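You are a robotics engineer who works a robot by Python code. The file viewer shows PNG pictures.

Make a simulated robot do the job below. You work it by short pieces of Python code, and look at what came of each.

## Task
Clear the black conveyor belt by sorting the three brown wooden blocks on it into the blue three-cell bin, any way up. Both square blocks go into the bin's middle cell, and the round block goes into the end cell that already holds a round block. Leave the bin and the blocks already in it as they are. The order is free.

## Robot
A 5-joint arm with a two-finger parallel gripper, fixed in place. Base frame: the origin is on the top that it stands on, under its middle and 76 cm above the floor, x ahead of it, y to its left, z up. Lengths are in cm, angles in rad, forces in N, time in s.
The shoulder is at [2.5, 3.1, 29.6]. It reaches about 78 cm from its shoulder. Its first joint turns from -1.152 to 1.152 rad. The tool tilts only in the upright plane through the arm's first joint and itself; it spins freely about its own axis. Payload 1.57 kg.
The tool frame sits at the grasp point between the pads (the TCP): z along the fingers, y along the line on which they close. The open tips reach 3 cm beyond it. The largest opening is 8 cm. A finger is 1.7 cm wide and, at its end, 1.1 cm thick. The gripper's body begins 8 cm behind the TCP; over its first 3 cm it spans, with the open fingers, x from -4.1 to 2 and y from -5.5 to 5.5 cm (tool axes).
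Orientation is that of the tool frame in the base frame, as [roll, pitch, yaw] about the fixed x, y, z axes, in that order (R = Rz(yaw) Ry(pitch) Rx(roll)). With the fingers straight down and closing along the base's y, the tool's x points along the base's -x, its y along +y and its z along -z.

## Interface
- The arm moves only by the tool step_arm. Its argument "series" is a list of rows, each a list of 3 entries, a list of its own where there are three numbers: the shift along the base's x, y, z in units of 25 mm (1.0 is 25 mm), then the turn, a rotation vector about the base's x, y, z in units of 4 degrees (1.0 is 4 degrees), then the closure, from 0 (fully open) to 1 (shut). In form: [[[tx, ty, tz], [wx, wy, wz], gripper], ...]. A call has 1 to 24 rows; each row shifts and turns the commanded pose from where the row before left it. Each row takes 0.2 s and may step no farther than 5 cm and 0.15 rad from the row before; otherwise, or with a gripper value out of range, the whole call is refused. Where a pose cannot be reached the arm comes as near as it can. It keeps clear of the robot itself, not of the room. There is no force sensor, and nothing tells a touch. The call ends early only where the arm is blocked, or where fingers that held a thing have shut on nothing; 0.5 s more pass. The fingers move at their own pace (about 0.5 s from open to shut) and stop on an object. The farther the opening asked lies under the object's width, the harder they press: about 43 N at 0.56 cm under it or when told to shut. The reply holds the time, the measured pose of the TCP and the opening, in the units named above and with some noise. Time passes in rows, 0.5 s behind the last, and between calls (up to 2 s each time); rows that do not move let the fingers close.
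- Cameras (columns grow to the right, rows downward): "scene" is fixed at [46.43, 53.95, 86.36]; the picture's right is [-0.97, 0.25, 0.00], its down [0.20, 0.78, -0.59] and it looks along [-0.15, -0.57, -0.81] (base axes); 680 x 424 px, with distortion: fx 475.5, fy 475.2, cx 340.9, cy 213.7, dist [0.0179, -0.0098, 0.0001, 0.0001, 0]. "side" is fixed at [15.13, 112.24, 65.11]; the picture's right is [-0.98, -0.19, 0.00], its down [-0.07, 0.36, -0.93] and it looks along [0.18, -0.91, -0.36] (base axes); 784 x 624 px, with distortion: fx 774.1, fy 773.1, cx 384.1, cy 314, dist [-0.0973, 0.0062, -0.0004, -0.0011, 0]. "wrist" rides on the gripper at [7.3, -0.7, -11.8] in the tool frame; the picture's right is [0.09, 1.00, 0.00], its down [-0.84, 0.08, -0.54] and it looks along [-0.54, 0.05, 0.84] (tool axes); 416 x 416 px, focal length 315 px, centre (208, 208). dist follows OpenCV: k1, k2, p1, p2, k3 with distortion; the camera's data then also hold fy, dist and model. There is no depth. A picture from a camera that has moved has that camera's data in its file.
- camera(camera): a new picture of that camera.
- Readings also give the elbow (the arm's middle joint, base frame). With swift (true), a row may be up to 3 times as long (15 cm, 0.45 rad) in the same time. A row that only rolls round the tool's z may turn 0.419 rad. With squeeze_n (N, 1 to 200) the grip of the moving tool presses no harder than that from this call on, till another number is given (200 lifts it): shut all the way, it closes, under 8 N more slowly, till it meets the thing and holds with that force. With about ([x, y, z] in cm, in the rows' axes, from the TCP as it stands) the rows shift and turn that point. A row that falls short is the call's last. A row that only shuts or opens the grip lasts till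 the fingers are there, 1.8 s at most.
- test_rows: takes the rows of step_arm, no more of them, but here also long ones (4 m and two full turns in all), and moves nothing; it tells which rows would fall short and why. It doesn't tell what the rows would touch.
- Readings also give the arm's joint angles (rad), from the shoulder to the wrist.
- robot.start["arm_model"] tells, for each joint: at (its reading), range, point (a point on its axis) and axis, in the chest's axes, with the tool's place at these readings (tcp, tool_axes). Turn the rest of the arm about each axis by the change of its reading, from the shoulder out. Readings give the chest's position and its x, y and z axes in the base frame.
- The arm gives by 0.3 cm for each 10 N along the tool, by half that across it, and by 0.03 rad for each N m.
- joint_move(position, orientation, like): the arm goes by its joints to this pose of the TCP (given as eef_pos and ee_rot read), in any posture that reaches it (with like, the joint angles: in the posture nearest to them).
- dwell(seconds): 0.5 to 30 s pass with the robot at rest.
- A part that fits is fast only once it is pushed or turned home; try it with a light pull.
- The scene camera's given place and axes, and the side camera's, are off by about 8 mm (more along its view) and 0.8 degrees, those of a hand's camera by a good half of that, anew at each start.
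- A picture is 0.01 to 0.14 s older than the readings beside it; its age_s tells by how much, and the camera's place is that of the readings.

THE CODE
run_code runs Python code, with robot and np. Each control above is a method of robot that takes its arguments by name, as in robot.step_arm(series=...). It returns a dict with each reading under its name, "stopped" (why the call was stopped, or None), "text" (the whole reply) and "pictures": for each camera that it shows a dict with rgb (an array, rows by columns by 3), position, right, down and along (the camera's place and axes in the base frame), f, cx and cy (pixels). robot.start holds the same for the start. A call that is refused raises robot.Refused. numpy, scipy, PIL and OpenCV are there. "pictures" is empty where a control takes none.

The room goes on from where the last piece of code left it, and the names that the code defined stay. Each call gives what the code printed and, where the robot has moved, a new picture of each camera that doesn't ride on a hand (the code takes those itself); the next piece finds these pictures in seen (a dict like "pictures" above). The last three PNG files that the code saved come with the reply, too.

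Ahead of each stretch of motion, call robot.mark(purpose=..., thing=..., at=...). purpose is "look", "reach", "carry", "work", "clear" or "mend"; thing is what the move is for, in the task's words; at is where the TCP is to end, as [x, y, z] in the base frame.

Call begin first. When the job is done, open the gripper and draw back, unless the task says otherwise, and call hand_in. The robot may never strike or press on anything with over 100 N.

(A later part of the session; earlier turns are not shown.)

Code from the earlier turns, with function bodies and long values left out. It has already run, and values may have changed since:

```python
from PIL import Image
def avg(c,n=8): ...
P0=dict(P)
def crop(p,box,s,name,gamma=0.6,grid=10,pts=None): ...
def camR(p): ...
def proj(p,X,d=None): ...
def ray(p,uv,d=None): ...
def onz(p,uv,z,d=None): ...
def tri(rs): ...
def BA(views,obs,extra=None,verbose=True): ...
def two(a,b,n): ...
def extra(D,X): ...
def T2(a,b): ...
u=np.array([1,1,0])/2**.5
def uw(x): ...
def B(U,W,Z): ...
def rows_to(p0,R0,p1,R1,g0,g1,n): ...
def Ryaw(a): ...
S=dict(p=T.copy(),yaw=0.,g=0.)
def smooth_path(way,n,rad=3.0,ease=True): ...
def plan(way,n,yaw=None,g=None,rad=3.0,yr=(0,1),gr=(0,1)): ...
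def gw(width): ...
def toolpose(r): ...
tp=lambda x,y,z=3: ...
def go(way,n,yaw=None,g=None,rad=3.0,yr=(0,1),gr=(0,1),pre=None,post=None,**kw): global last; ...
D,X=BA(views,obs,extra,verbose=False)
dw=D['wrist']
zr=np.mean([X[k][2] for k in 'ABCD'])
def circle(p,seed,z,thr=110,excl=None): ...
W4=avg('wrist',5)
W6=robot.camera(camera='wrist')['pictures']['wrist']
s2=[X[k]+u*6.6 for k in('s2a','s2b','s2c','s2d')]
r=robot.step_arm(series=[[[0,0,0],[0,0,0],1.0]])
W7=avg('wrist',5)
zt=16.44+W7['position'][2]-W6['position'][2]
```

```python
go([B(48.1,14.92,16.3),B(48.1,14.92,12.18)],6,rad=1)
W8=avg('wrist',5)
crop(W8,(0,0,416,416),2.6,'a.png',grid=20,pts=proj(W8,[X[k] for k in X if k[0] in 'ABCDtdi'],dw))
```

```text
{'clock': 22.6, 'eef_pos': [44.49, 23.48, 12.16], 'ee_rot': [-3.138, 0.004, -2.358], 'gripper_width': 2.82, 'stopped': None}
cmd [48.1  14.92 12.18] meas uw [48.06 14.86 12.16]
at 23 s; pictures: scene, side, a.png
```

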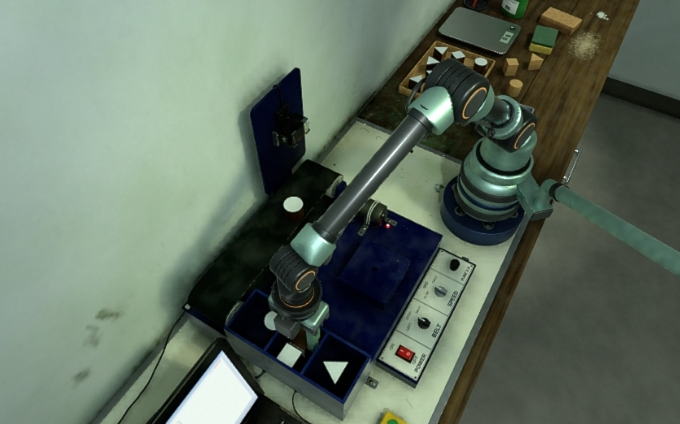

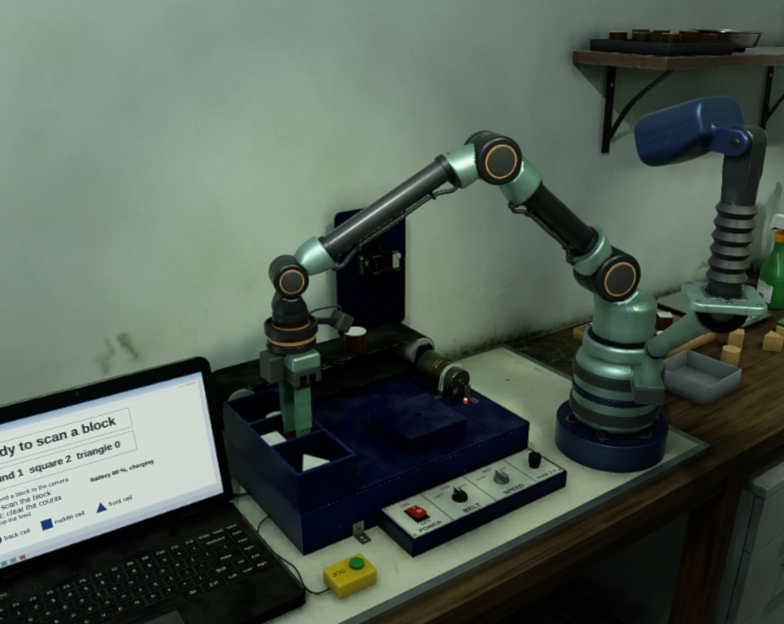

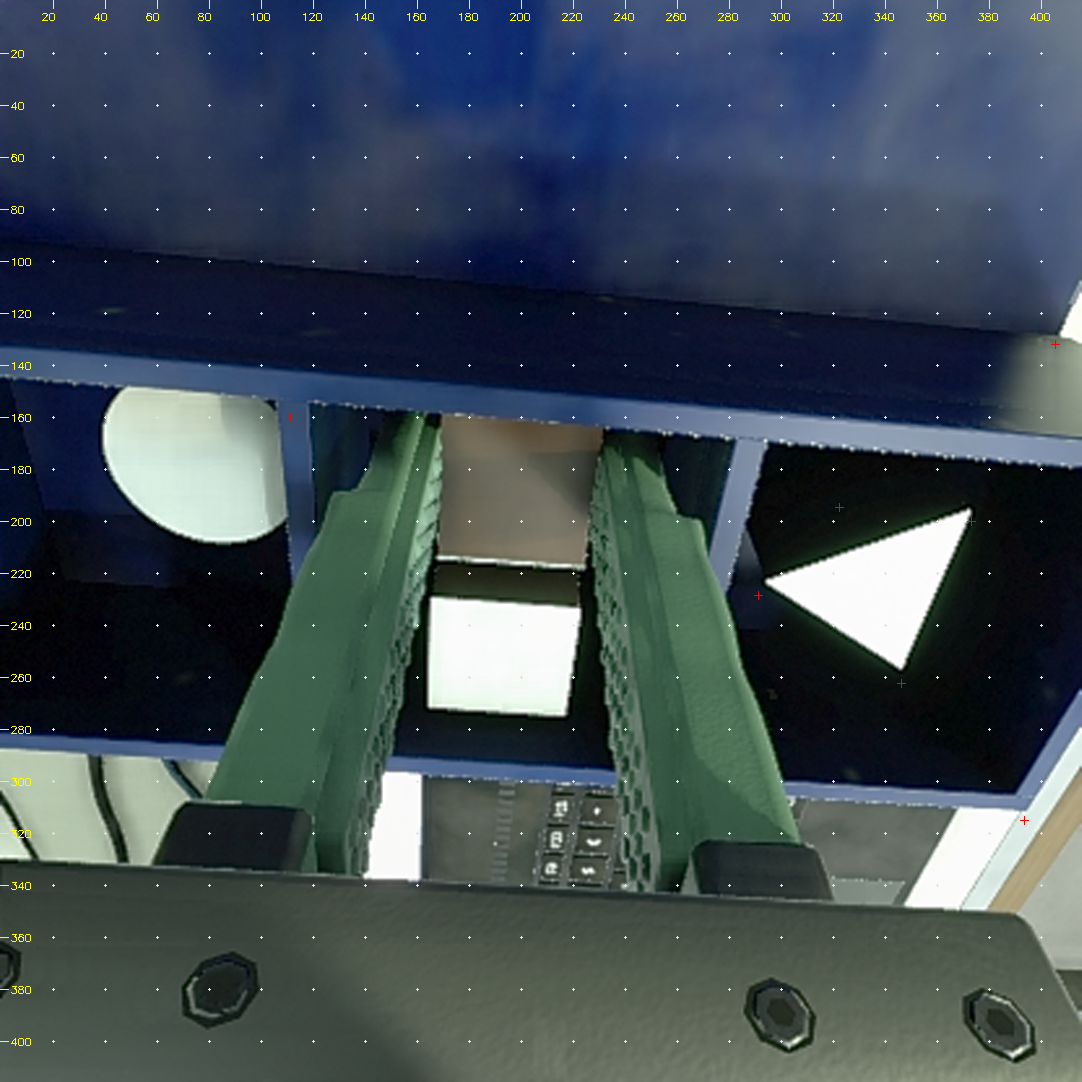

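```python
robot.mark(purpose='clear',thing='second square block in the middle cell',at=B(48.1,14.92,17).round(1).tolist())
r=robot.step_arm(series=[[[0,0,0],[0,0,0],gw(3.45)]]); S['g']=gw(3.45); print(r['gripper_width'],uw(np.array(r['eef_pos'])))
assert r['gripper_width']>3.2
robot.mark(purpose='reach',thing='round block on the belt',at=B(29.78,28.92,18.4).round(1).tolist())
go([B(48.1,14.92,23),B(29.85,28.92,24.5),B(29.85,28.92,21.4)],14,g=gw(5.4),rad=5,gr=(.2,.7))
W9=robot.camera(camera='wrist')['pictures']['wrist']
circ=lambda c,r=1.75:[c+r*np.array([np.cos(a),np.sin(a),0]) for a in np.linspace(0,6.28,12,endpoint=False)]
crop(W9,(0,0,416,416),2.6,'a.png',grid=20,pts=proj(W9,circ(X['R']),dw))
```

```text
3.4 [48.06 14.86 12.2 ]
{'clock': 27.2, 'eef_pos': [41.5, 0.43, 21.46], 'ee_rot': [-3.14, 0.001, -2.358], 'gripper_width': 5.35, 'stopped': None}
cmd [29.85 28.92 21.4 ] meas uw [29.65 29.04 21.46]
at 27 s; pictures: scene, side, a.png
```

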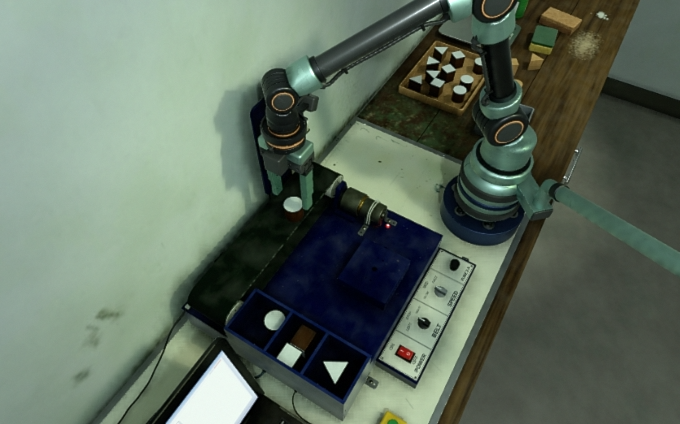

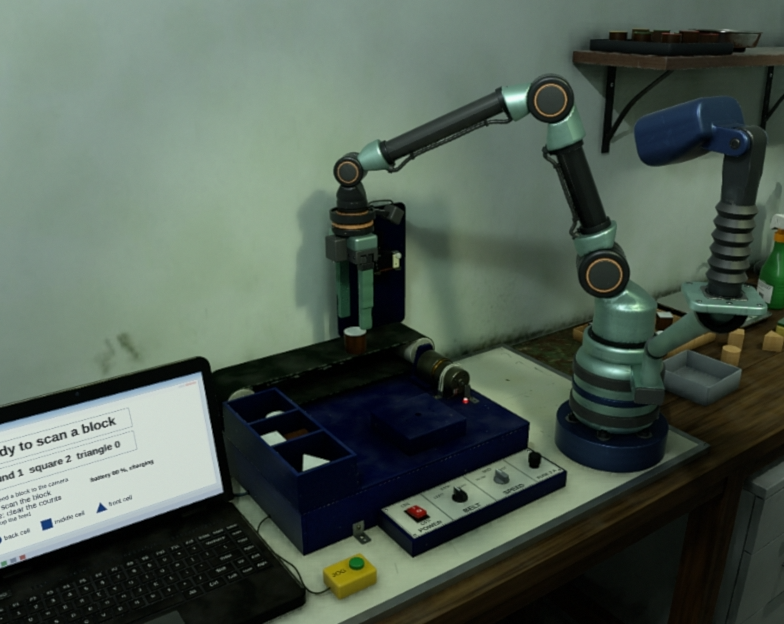

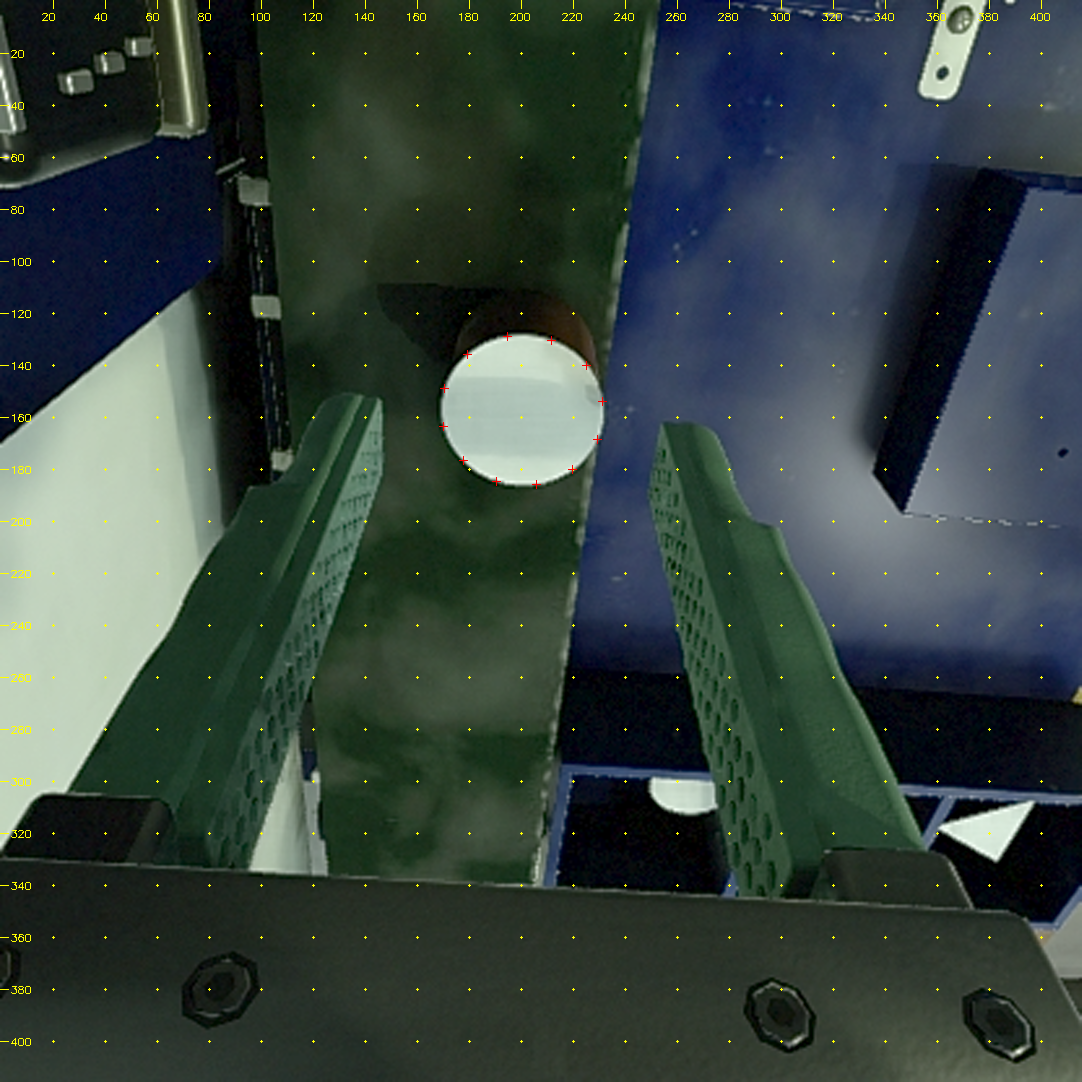

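```python
Wc=avg('wrist',3); c=circle(Wc,(200,157),16.8,130); print(c)
assert abs(c[0][0]-29.78)<.3 and abs(c[0][1]-28.92)<.3
go([B(29.93,28.88,18.4)],4,post=1.0)
W10=avg('wrist',3); print(circle(W10,(200,180),16.8,110))
assert 3.1<last['gripper_width']<3.7
robot.mark(purpose='carry',thing='round block into the end cell with the round block',at=B(51.5,22.35,12.45).round(1).tolist())
go([B(29.93,28.88,21.8),B(51.5,22.35,21.8),B(51.5,22.35,18.2)],13,rad=3)
W11=avg('wrist',5)
crop(W11,(0,0,416,416),2.6,'a.png',grid=20,pts=proj(W11,[X[k] for k in X if k[0] in 'ABCDtdi']+circ(B(48.14,20.55,10.8)),dw))
```

```text
(array([29.767, 28.909,  1.757]), np.float64(0.004))
{'clock': 30.1, 'eef_pos': [41.43, 0.68, 18.38], 'ee_rot': [-3.14, 0.001, -2.358], 'gripper_width': 3.35, 'stopped': None}
cmd [29.93 28.88 18.4 ] meas uw [29.78 28.81 18.38]
(array([29.743, 28.843,  1.763]), np.float64(0.007))
{'clock': 33.1, 'eef_pos': [52.03, 20.61, 18.03], 'ee_rot': [-3.14, 0.001, -2.358], 'gripper_width': 3.32, 'stopped': None}
cmd [51.5  22.35 18.2 ] meas uw [51.36 22.22 18.03]
at 33 s; pictures: scene, side, a.png
```

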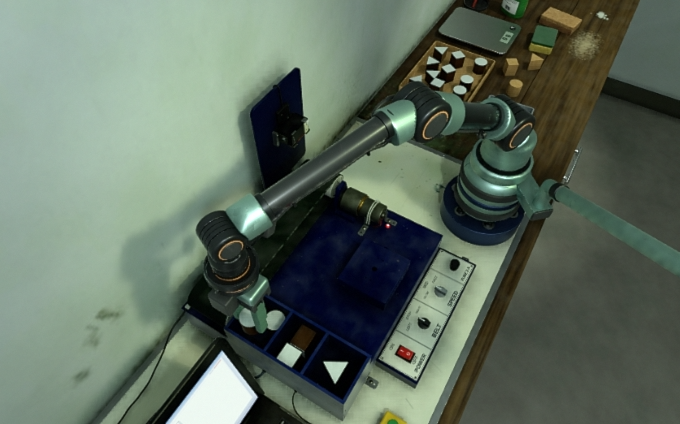

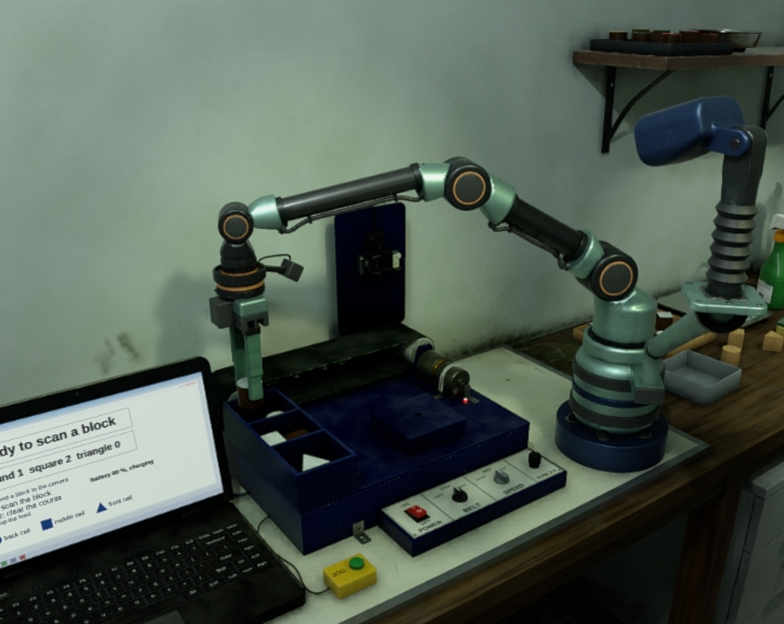

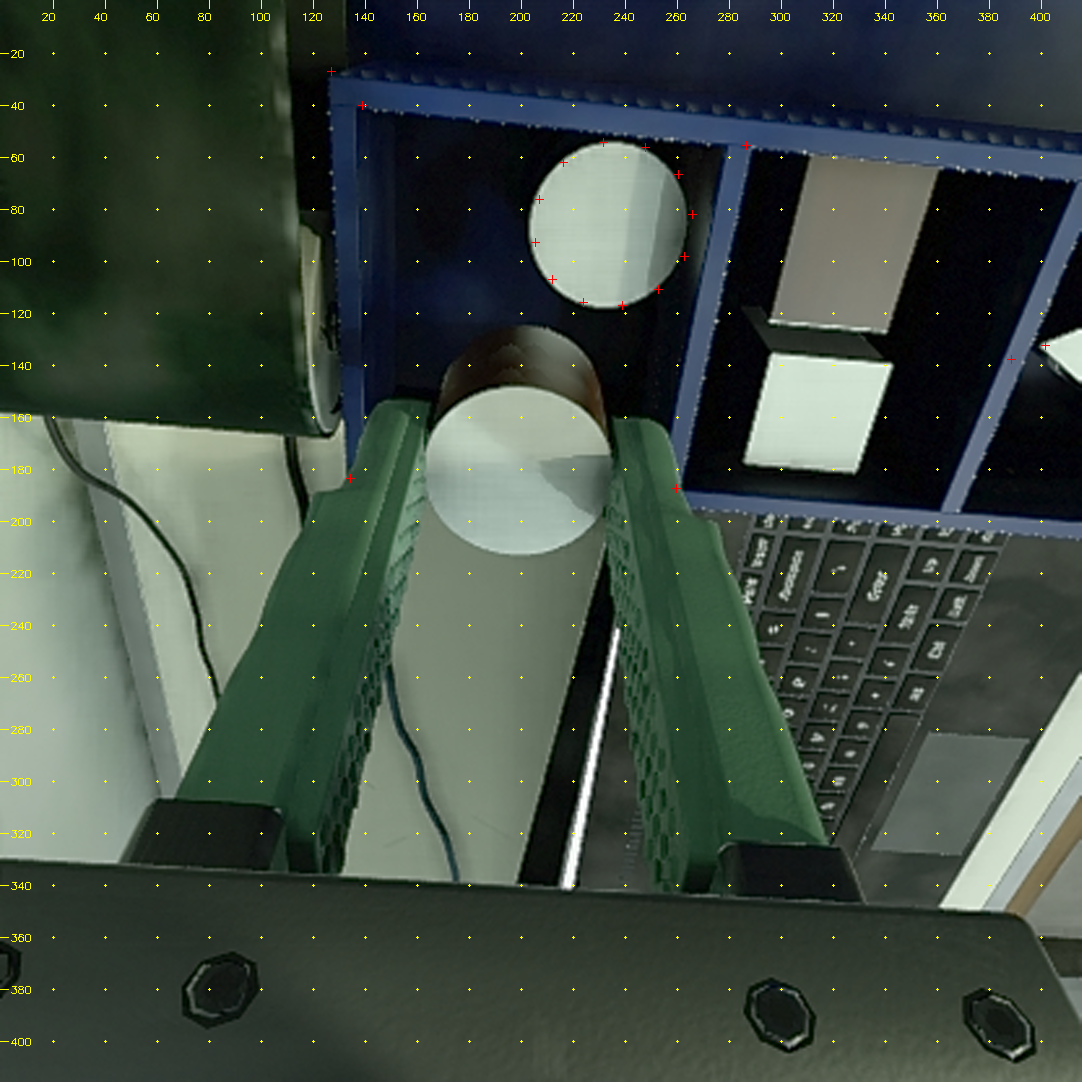

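```python
zt=16.8+W11['position'][2]-W10['position'][2]; print(zt,uw(W11['position']),uw(W10['position']))
print('held',circle(W11,(200,180),zt,110),'in bin',circle(W11,(230,85),10.8,70))
for uv in [(137.3,41.5),(139.3,150),(263,189.5),(279.5,55)]: print('rim',uw(onz(W11,uv,zr,dw)))
print('bottom near edge',uw(onz(W11,(202,124.3),zt-3.3,dw)))
print('laptop',uw(T2((221.5,349.5),(201.7,371))),uw(T2((225.5,339.5),(209.5,364))))
crop(W11,(120,20,300,220),5.5,'a.png',gamma=.5)
```

```text
16.51 [44.24 23.03 29.8 ] [22.57 29.6  30.09]
held (array([51.413, 22.289,  1.758]), np.float64(0.005)) in bin (array([48.167, 20.652,  1.744]), np.float64(0.006))
rim [46.09 25.78 12.53]
rim [51.75 25.84 12.53]
rim [53.73 18.13 12.53]
rim [46.04 18.76 12.53]
bottom near edge [49.66 22.33 13.21]
laptop [58.49 20.87 20.85] [57.22 21.09 21.44]
at 33 s; pictures: a.png
```

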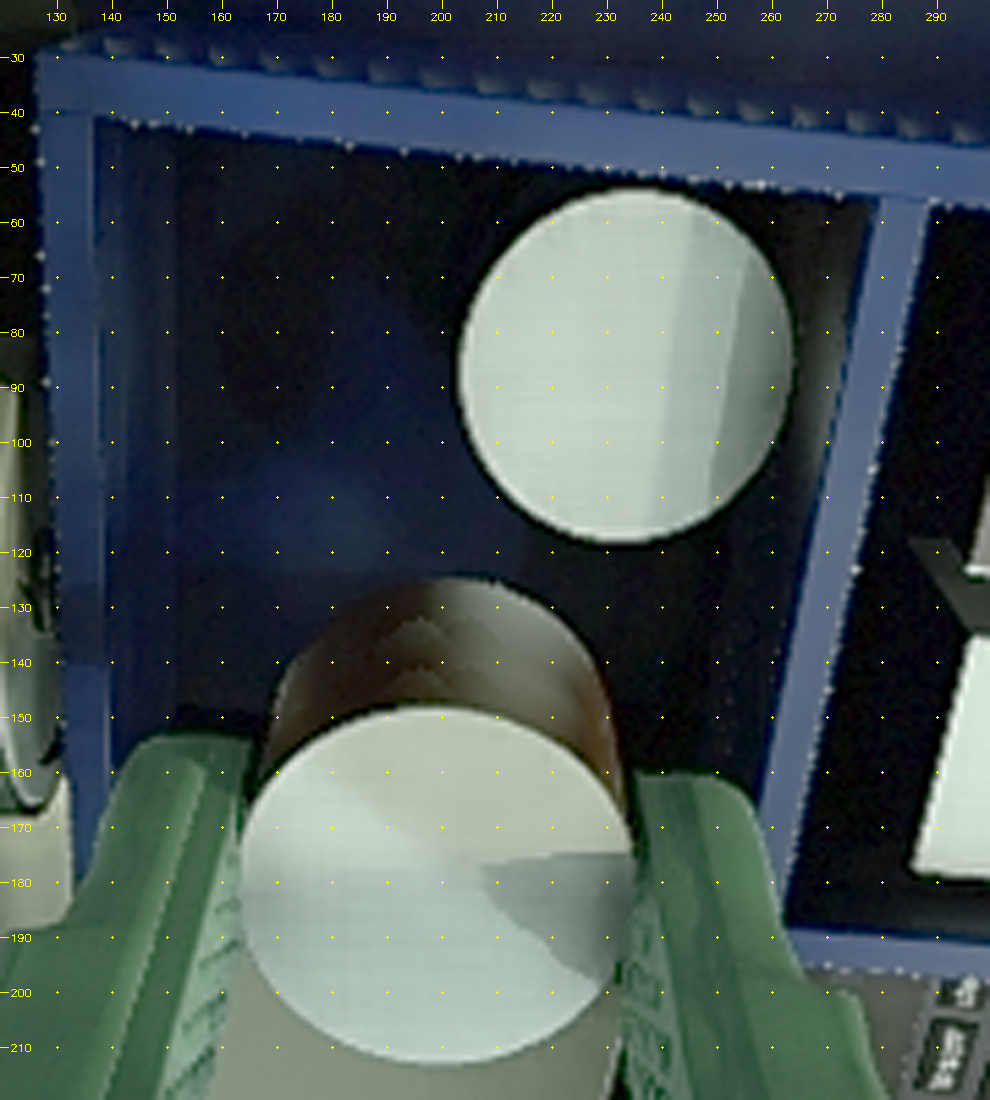

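```python
go([B(51.64,22.49,16.6),B(51.64,22.49,12.47)],6,rad=1)
W12=avg('wrist',5)
crop(W12,(0,0,416,416),2.6,'a.png',grid=20,pts=proj(W12,[X[k] for k in X if k[0] in 'ABCDtdi']+circ(B(48.14,20.55,10.8)),dw))
print('held',circle(W12,(200,180),10.85,100),'in bin',circle(W12,(245,115),10.8,70),uw(W12['position']))
```

```text
{'clock': 34.6, 'eef_pos': [52.33, 20.56, 12.58], 'ee_rot': [-3.14, 0.001, -2.358], 'gripper_width': 3.32, 'stopped': None}
cmd [51.64 22.49 12.47] meas uw [51.54 22.46 12.58]
held (array([51.486, 22.469,  1.781]), np.float64(0.006)) in bin (array([48.075, 20.586,  1.745]), np.float64(0.004)) [44.24 23.19 24.26]
at 35 s; pictures: scene, side, a.png
```

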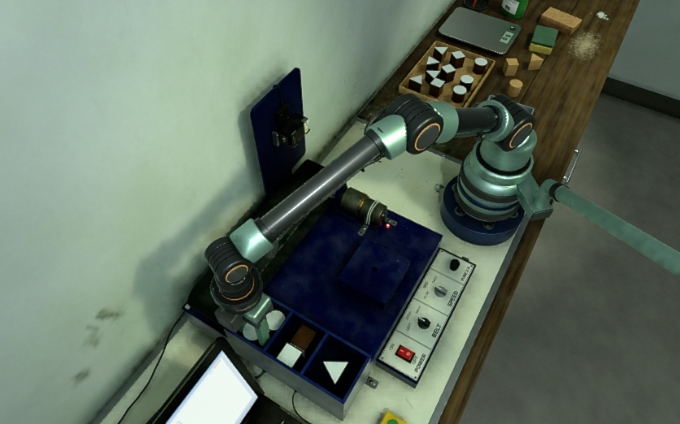

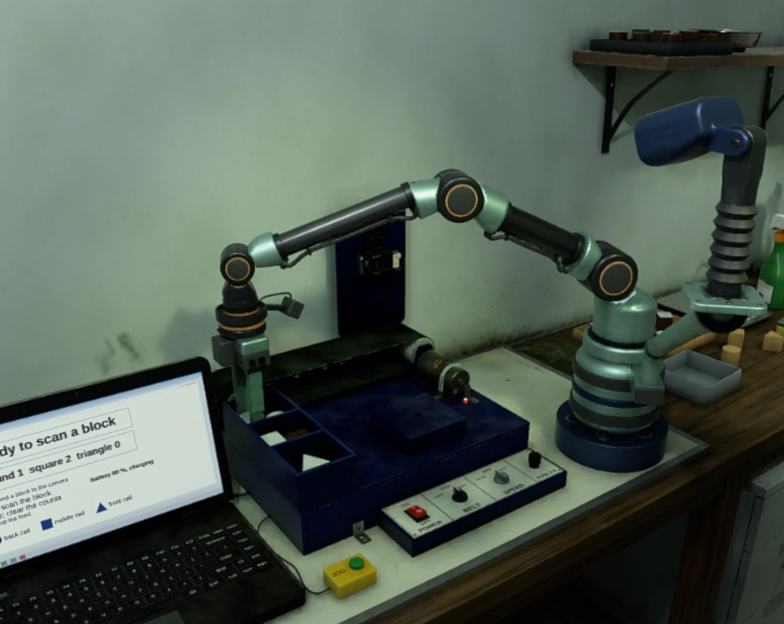

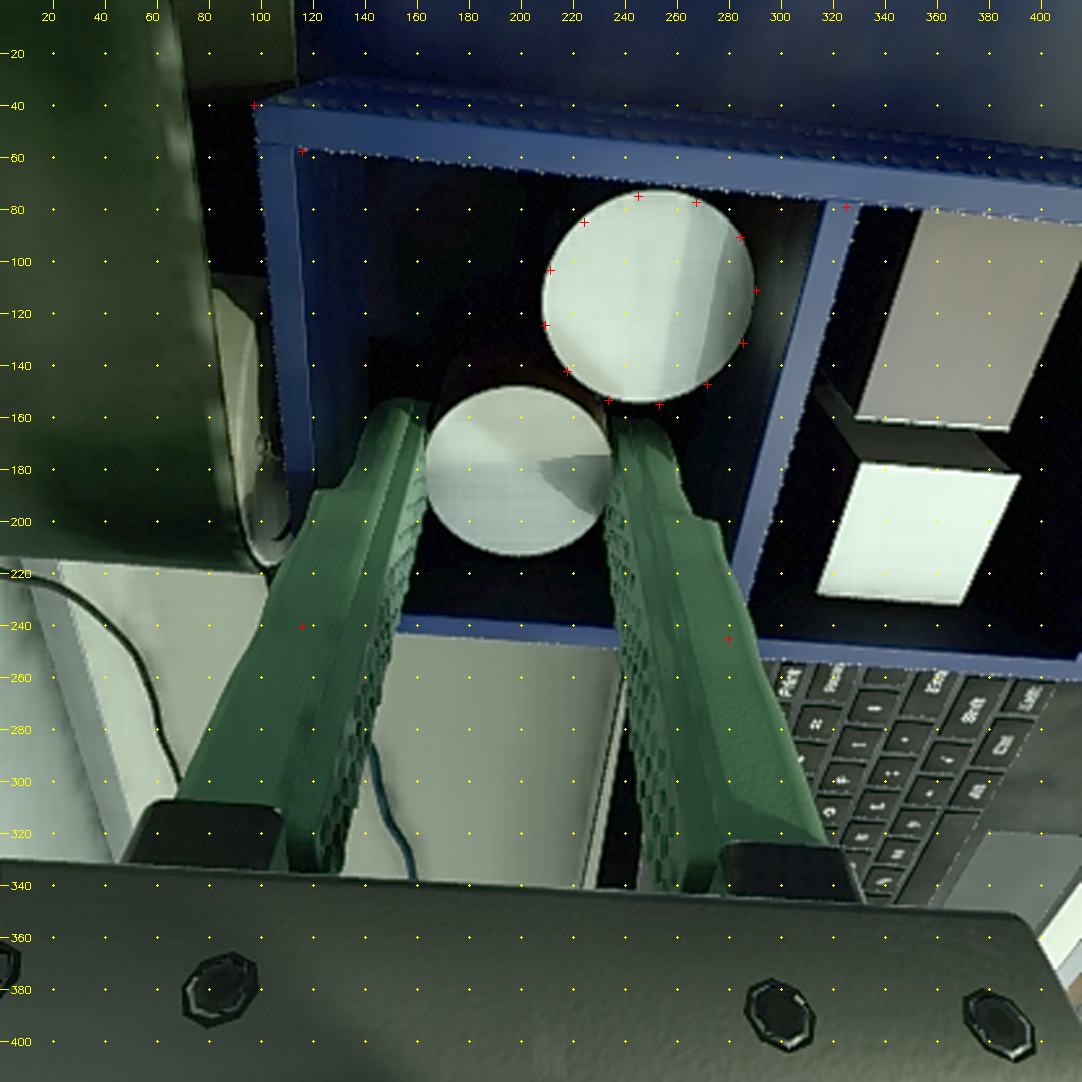

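```python
robot.mark(purpose='clear',thing='round block in the end cell',at=B(43,18,30).round(1).tolist())
r=robot.step_arm(series=[[[0,0,0],[0,0,0],gw(3.98)]]); S['g']=gw(3.98); print(r['gripper_width'],uw(np.array(r['eef_pos'])))
assert r['gripper_width']>3.7
go([B(51.64,22.49,23),B(43,18,30)],10,g=0.0,rad=4,gr=(.35,.9))
W13=avg('wrist',4); P13={c:avg(c,4) for c in('scene','side')}
crop(W13,(0,0,416,416),2.6,'a.png',grid=0,pts=proj(W13,[X[k] for k in X if k in ('A','B','C','D','t1','t2','t3')]+circ(B(48.14,20.55,10.8)),dw))
crop(P13['scene'],(170,140,480,424),3.5,'b.png',grid=0)
d=np.abs(P13['side']['rgb']-P0['side']['rgb']).max(2); Image.fromarray(np.clip(d*4,0,255).astype(np.uint8)).save('c.png')
```

```text
3.93 [51.53 22.46 12.56]
{'clock': 37.6, 'eef_pos': [42.98, 17.84, 30.13], 'ee_rot': [-3.138, 0.002, -2.358], 'gripper_width': 7.74, 'stopped': None}
cmd [43. 18. 30.] meas uw [43.01 17.78 30.13]
at 38 s; pictures: scene, side, a.png, b.png, c.png
```

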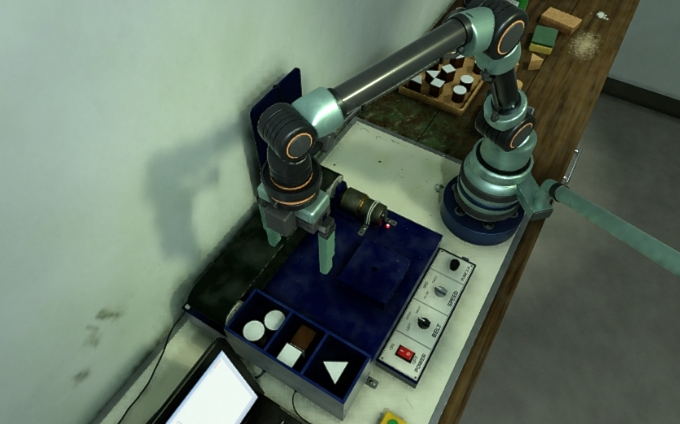

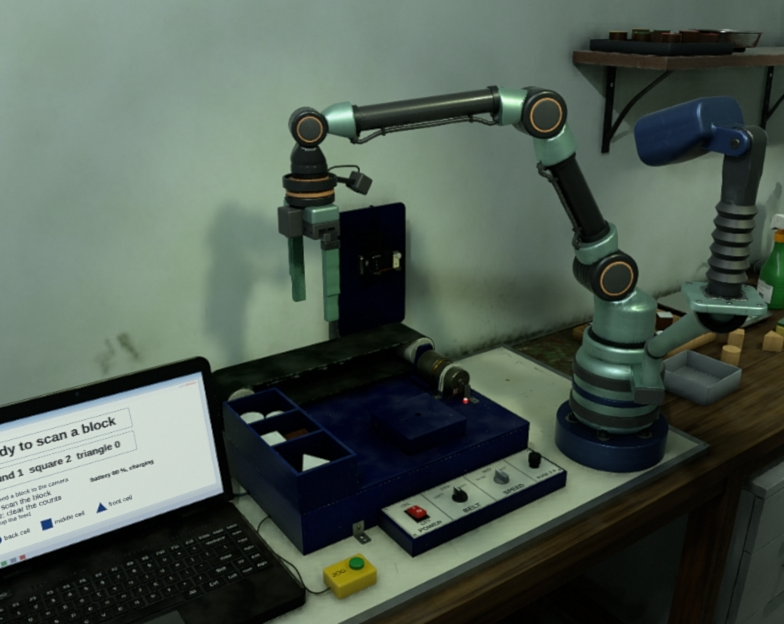

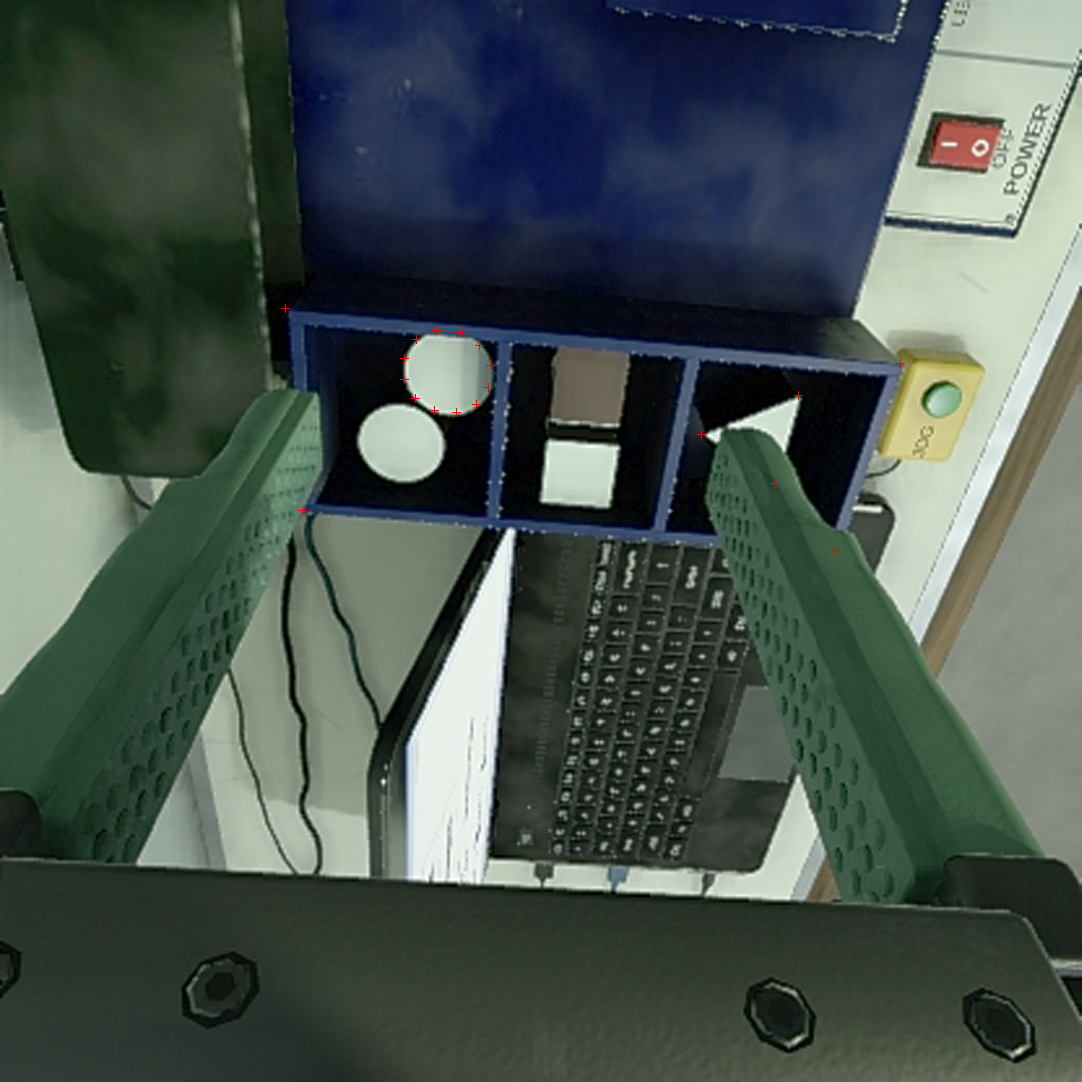

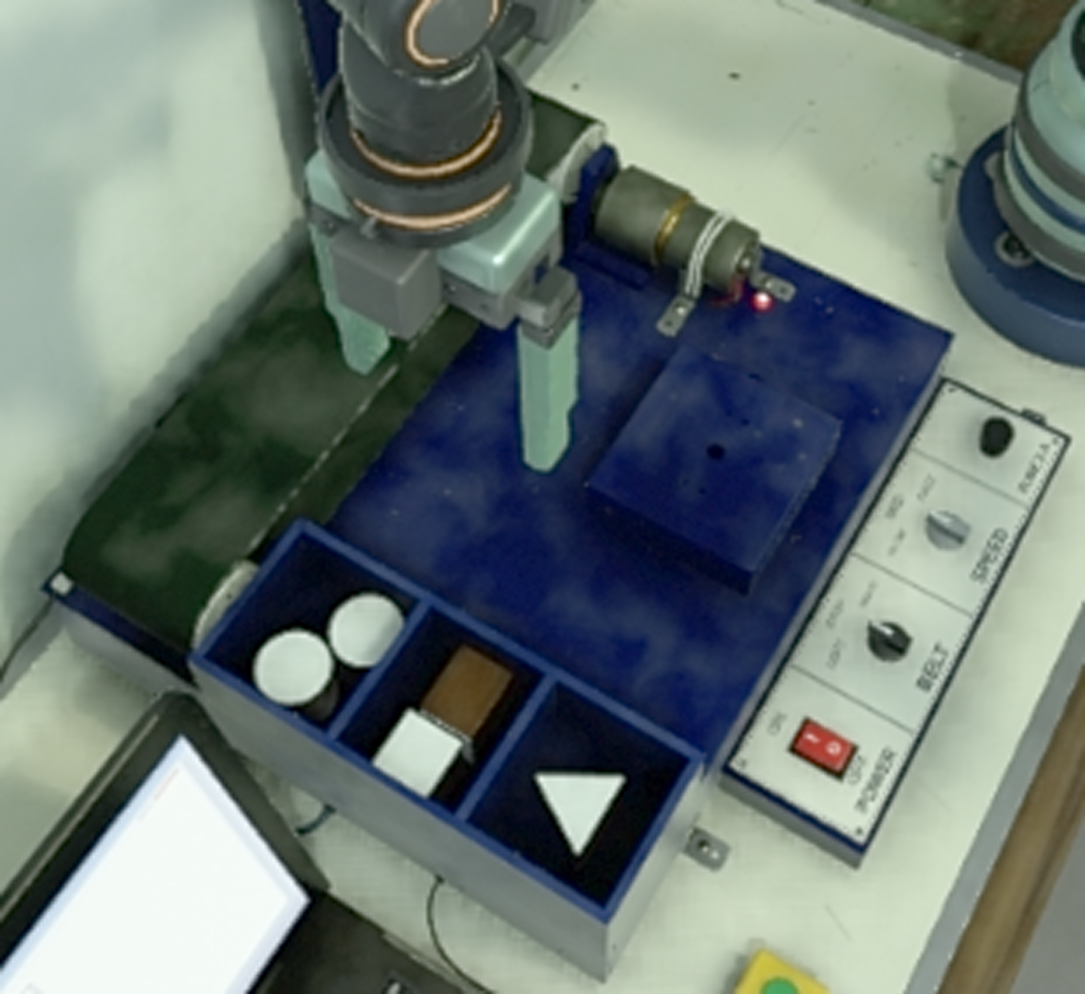

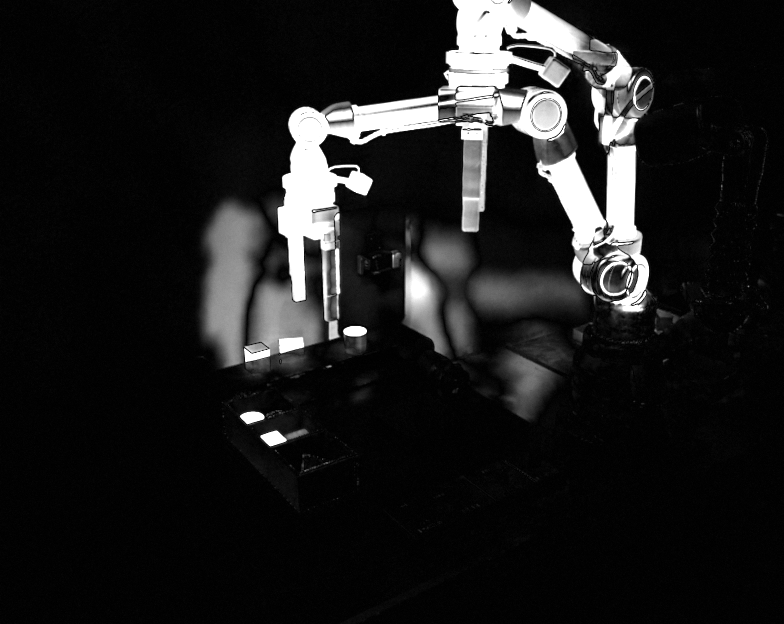

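Request:
hand_in()

```text
Handed in.
```

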